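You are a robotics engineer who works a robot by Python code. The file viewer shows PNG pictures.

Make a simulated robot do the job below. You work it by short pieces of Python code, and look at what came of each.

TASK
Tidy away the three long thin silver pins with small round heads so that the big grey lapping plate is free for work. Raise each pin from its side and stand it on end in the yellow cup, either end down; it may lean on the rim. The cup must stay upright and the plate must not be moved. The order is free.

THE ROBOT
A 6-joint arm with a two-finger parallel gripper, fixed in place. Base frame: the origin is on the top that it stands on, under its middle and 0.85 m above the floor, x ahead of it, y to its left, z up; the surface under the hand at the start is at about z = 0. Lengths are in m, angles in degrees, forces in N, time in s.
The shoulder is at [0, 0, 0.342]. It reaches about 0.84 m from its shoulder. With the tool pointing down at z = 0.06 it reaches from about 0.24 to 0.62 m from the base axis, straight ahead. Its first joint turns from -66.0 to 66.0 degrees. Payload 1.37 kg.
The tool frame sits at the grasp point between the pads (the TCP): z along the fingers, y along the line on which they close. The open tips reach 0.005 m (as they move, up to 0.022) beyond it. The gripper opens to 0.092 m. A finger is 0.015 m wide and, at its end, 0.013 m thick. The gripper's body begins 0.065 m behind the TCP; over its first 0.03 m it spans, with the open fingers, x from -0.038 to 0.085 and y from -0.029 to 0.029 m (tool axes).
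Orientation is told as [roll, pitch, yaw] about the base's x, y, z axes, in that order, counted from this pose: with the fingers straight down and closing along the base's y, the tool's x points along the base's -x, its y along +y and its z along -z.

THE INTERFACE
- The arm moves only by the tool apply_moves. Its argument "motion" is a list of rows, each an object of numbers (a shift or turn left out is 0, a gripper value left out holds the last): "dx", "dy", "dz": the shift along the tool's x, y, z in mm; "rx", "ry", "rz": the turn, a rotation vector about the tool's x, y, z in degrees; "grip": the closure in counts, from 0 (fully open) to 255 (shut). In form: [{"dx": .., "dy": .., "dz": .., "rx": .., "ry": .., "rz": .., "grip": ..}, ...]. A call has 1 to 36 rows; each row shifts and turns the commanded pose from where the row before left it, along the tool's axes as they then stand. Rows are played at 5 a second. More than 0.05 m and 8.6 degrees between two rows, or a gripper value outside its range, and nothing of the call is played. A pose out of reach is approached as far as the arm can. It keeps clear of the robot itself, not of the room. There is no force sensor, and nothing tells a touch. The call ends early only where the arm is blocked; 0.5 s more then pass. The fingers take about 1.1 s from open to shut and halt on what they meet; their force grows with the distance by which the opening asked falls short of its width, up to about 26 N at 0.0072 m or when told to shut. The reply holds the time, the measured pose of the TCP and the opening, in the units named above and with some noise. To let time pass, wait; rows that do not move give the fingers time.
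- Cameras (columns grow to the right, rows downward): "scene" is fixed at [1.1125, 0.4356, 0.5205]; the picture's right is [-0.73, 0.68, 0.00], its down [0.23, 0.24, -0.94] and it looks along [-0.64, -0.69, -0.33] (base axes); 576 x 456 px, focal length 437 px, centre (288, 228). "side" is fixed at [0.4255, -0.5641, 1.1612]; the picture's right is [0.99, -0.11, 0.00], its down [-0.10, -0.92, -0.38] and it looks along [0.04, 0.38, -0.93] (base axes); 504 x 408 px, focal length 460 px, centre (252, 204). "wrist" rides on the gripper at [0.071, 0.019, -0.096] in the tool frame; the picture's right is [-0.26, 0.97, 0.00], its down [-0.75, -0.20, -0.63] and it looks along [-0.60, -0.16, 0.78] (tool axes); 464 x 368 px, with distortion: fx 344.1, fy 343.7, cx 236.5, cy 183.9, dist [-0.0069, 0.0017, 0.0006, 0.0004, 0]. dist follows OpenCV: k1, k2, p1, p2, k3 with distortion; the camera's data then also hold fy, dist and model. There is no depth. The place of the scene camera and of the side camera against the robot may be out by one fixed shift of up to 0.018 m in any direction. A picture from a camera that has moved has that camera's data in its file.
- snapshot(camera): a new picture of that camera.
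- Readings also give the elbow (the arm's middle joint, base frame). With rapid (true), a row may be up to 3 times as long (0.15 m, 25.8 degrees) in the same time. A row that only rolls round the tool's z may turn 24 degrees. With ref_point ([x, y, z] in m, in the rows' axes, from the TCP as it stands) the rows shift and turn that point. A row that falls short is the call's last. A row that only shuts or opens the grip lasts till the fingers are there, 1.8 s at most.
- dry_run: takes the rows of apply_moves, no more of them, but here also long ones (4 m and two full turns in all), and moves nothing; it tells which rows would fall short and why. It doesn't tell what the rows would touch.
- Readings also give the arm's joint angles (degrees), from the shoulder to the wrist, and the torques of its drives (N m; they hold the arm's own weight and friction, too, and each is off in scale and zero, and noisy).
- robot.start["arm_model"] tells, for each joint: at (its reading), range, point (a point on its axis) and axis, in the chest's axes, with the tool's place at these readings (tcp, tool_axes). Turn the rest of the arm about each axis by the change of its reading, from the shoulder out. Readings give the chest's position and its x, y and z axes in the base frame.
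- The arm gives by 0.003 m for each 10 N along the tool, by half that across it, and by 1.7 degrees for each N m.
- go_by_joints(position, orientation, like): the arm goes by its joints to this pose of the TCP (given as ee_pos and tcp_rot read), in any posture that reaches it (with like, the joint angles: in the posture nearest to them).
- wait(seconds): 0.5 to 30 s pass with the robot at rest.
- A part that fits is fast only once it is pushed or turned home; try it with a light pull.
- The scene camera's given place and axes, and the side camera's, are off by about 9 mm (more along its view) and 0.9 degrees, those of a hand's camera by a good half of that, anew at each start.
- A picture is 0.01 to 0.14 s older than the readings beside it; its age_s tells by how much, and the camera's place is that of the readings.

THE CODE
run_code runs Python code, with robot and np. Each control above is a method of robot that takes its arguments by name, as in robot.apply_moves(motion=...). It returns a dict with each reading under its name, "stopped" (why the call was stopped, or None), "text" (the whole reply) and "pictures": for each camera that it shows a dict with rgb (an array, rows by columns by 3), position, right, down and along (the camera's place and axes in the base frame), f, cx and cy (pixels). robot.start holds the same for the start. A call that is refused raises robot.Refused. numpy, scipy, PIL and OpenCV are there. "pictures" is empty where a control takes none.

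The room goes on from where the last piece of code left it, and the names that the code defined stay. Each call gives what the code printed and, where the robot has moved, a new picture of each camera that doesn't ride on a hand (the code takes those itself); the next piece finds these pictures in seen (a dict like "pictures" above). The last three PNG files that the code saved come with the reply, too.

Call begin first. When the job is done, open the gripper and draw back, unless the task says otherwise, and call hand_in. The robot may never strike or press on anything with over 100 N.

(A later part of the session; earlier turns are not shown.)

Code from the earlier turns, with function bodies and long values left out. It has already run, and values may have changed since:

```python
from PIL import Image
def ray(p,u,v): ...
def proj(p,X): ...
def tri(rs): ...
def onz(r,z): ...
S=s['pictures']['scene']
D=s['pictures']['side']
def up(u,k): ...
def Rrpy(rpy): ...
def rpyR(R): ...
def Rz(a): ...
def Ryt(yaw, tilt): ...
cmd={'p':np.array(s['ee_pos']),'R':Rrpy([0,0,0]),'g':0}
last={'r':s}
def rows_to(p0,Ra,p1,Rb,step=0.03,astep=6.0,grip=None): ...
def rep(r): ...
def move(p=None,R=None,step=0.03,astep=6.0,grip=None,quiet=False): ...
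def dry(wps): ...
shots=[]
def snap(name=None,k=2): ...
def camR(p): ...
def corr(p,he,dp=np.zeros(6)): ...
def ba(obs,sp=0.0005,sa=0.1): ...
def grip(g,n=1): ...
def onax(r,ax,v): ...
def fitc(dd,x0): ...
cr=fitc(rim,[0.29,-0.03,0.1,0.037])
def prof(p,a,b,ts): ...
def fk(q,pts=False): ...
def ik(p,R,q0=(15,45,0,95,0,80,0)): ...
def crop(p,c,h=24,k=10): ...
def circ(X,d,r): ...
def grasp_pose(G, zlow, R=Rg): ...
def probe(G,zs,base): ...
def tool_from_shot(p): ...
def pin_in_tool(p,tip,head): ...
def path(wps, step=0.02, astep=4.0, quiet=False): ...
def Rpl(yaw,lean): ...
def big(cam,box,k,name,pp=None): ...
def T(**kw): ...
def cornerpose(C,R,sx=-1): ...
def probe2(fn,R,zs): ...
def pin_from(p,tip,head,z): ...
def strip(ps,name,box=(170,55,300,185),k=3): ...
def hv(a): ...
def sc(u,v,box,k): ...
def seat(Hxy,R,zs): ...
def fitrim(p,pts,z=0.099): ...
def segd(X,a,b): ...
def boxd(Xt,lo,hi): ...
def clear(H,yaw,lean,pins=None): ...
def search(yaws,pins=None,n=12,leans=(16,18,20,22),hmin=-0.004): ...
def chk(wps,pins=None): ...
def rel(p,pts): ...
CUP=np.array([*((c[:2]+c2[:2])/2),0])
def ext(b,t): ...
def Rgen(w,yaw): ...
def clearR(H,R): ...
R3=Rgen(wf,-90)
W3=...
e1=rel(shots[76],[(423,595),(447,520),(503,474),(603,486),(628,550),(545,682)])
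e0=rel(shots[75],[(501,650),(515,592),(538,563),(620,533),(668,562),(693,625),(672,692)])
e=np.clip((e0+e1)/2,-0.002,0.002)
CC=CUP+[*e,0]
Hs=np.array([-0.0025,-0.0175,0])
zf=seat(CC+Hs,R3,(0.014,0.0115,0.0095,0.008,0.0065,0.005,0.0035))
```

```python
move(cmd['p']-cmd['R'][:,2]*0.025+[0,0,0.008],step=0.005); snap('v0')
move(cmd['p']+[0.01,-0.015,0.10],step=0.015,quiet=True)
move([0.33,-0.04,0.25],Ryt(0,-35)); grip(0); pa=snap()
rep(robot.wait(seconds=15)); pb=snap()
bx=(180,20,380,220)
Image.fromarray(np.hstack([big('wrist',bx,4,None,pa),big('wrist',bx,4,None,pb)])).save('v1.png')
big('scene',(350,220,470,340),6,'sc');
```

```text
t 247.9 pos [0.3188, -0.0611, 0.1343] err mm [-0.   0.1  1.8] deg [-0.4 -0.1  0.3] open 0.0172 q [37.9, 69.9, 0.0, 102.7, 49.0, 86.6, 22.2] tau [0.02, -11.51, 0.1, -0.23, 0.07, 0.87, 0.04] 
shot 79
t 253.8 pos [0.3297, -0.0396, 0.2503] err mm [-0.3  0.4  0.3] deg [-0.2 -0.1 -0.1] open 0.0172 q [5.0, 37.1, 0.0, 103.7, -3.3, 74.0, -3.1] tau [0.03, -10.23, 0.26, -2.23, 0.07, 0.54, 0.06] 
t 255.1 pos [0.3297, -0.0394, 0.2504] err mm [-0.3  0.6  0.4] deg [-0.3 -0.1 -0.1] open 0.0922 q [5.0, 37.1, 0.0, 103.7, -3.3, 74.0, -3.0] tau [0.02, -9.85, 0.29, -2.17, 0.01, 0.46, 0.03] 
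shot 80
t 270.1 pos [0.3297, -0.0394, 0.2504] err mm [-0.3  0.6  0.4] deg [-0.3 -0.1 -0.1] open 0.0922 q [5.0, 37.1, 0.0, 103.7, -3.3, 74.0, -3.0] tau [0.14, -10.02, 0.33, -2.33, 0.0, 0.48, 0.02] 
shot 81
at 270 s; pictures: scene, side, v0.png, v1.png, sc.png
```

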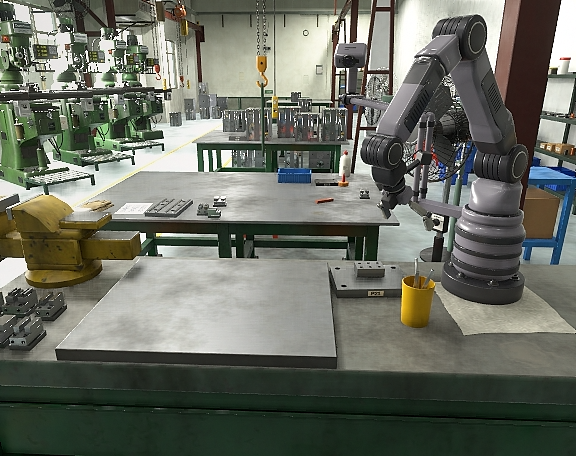

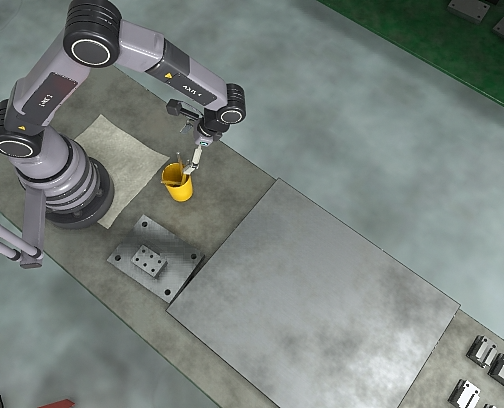

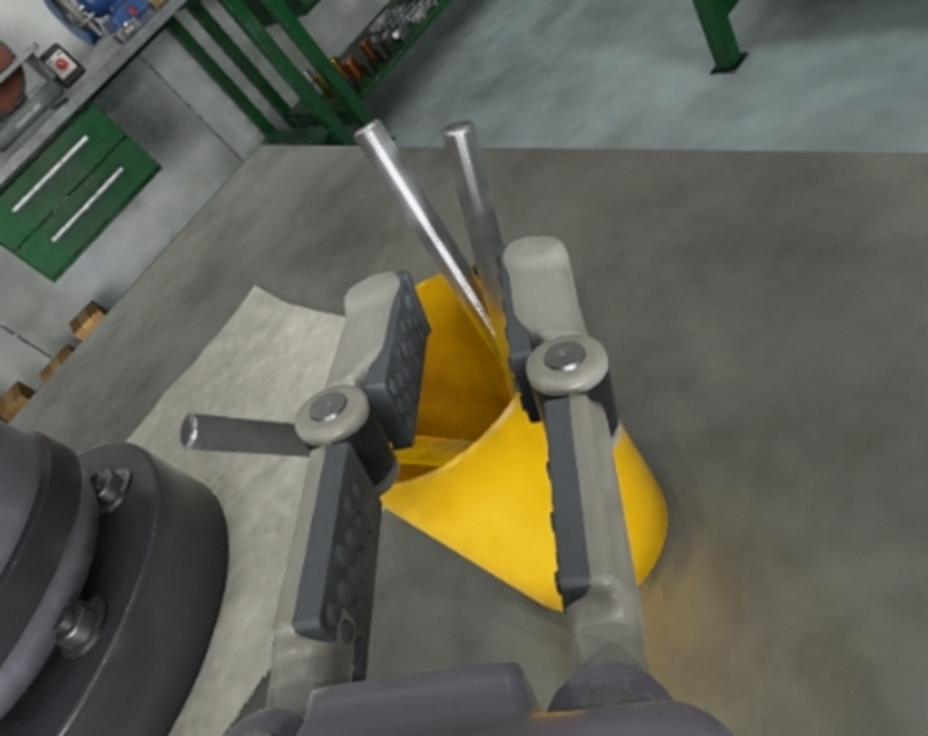

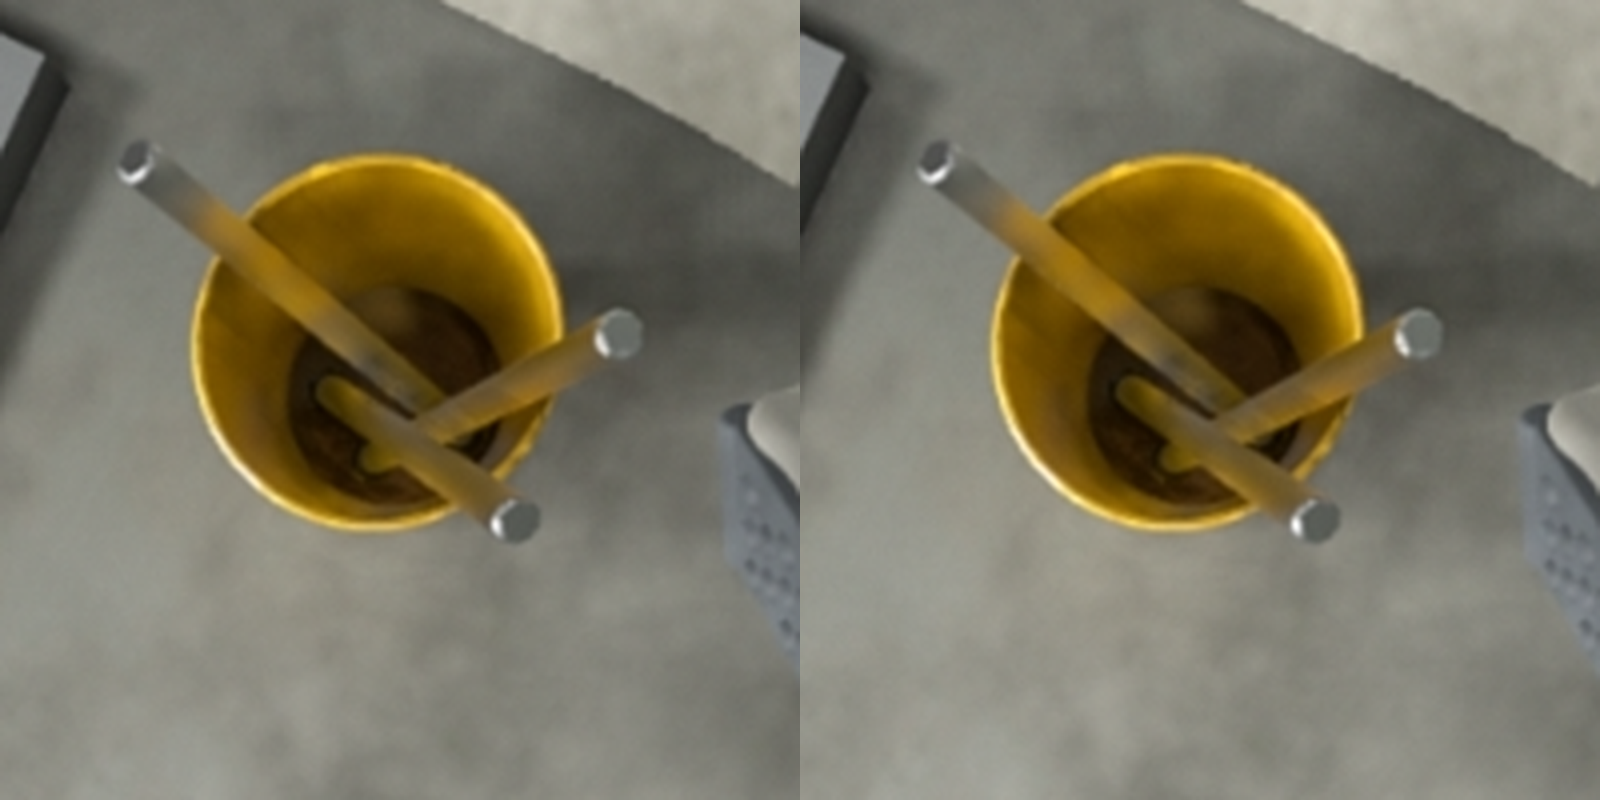

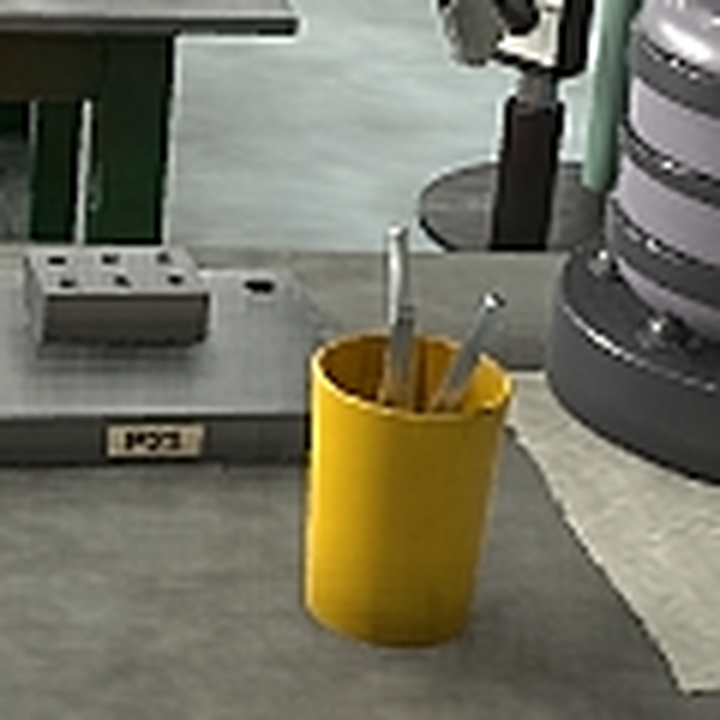

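```python
move([0.33,-0.12,0.36],Ryt(0,-15),quiet=True)
move([0.233,-0.294,0.419],Ryt(0,0))
n1=robot.snapshot(camera='side')['pictures']['side'];n2=robot.snapshot(camera='scene')['pictures']['scene']
def df(a,b): return np.clip(np.abs(a['rgb'].astype(int)-b['rgb'].astype(int))*3,0,255).astype(np.uint8)
o=np.zeros((456,576+504,3),np.uint8);o[:,:576]=df(n2,S);o[:408,576:]=df(n1,D)
Image.fromarray(o).resize((1620,684)).save('diff.png')
print('cup shift mm',np.linalg.norm(CUP[:2]-cr[:2])*1000)
```

```text
t 273.5 pos [0.2312, -0.2938, 0.4219] err mm [-1.8  0.2  2.9] deg [-0.3  0.  -0.1] open 0.0922 q [51.7, 11.2, 0.0, 99.7, -0.1, 68.9, -51.6] tau [-0.37, -7.26, 0.4, -3.27, -0.09, 0.04, 0.06] 
cup shift mm 10.49778605039458
at 273 s; pictures: scene, side, diff.png
```

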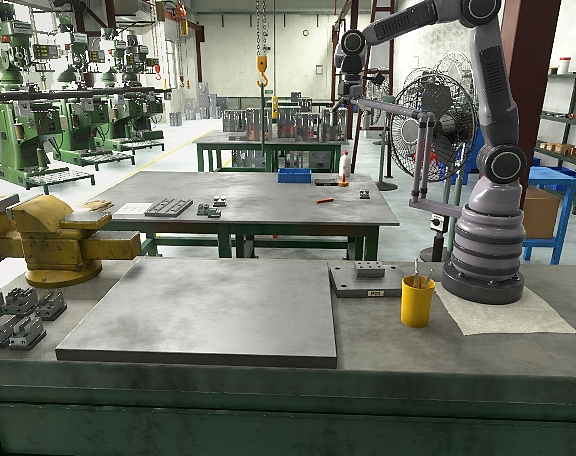

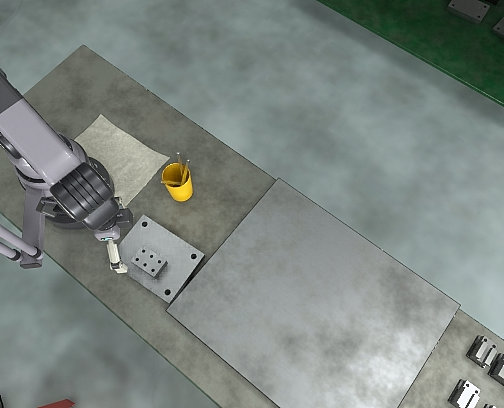

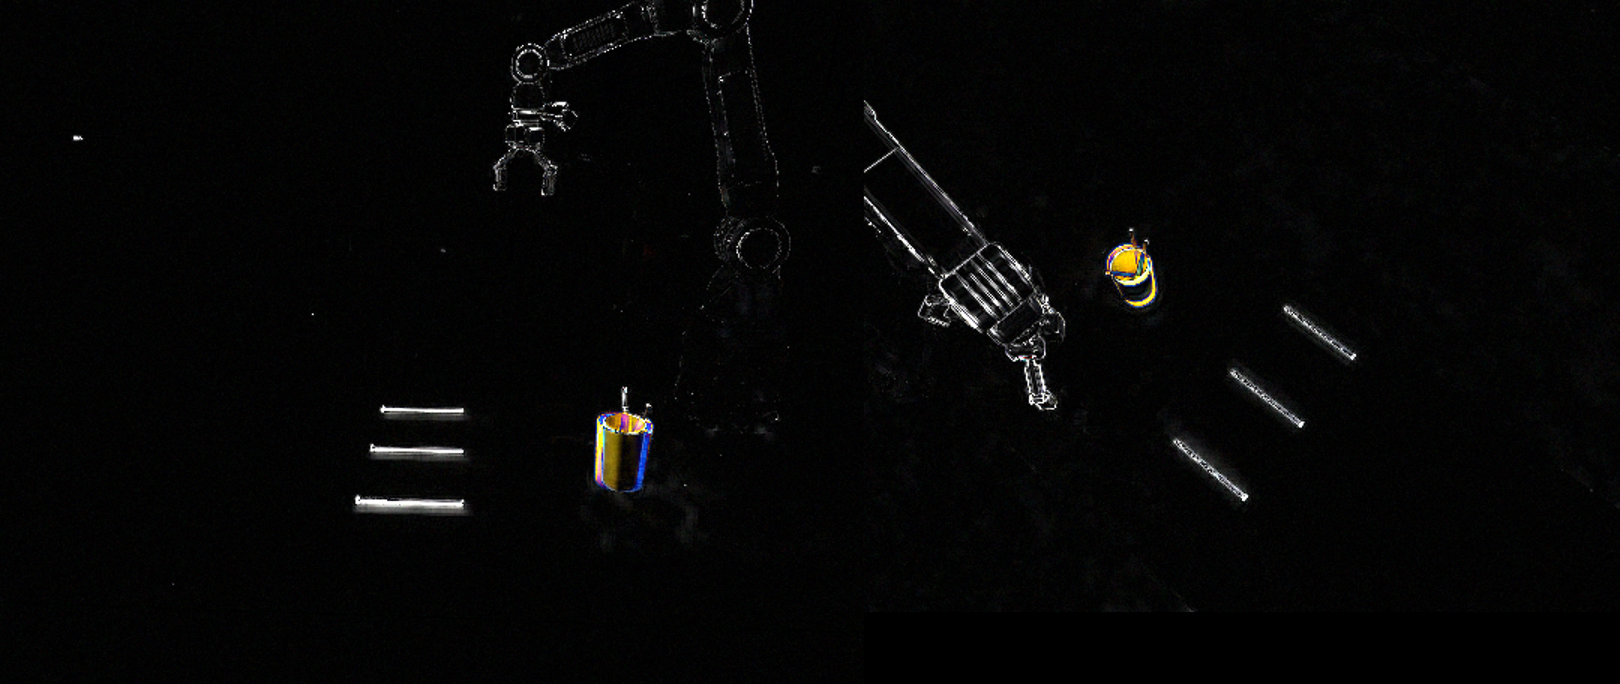

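Request:
hand_in()

```text
Handed in.
```

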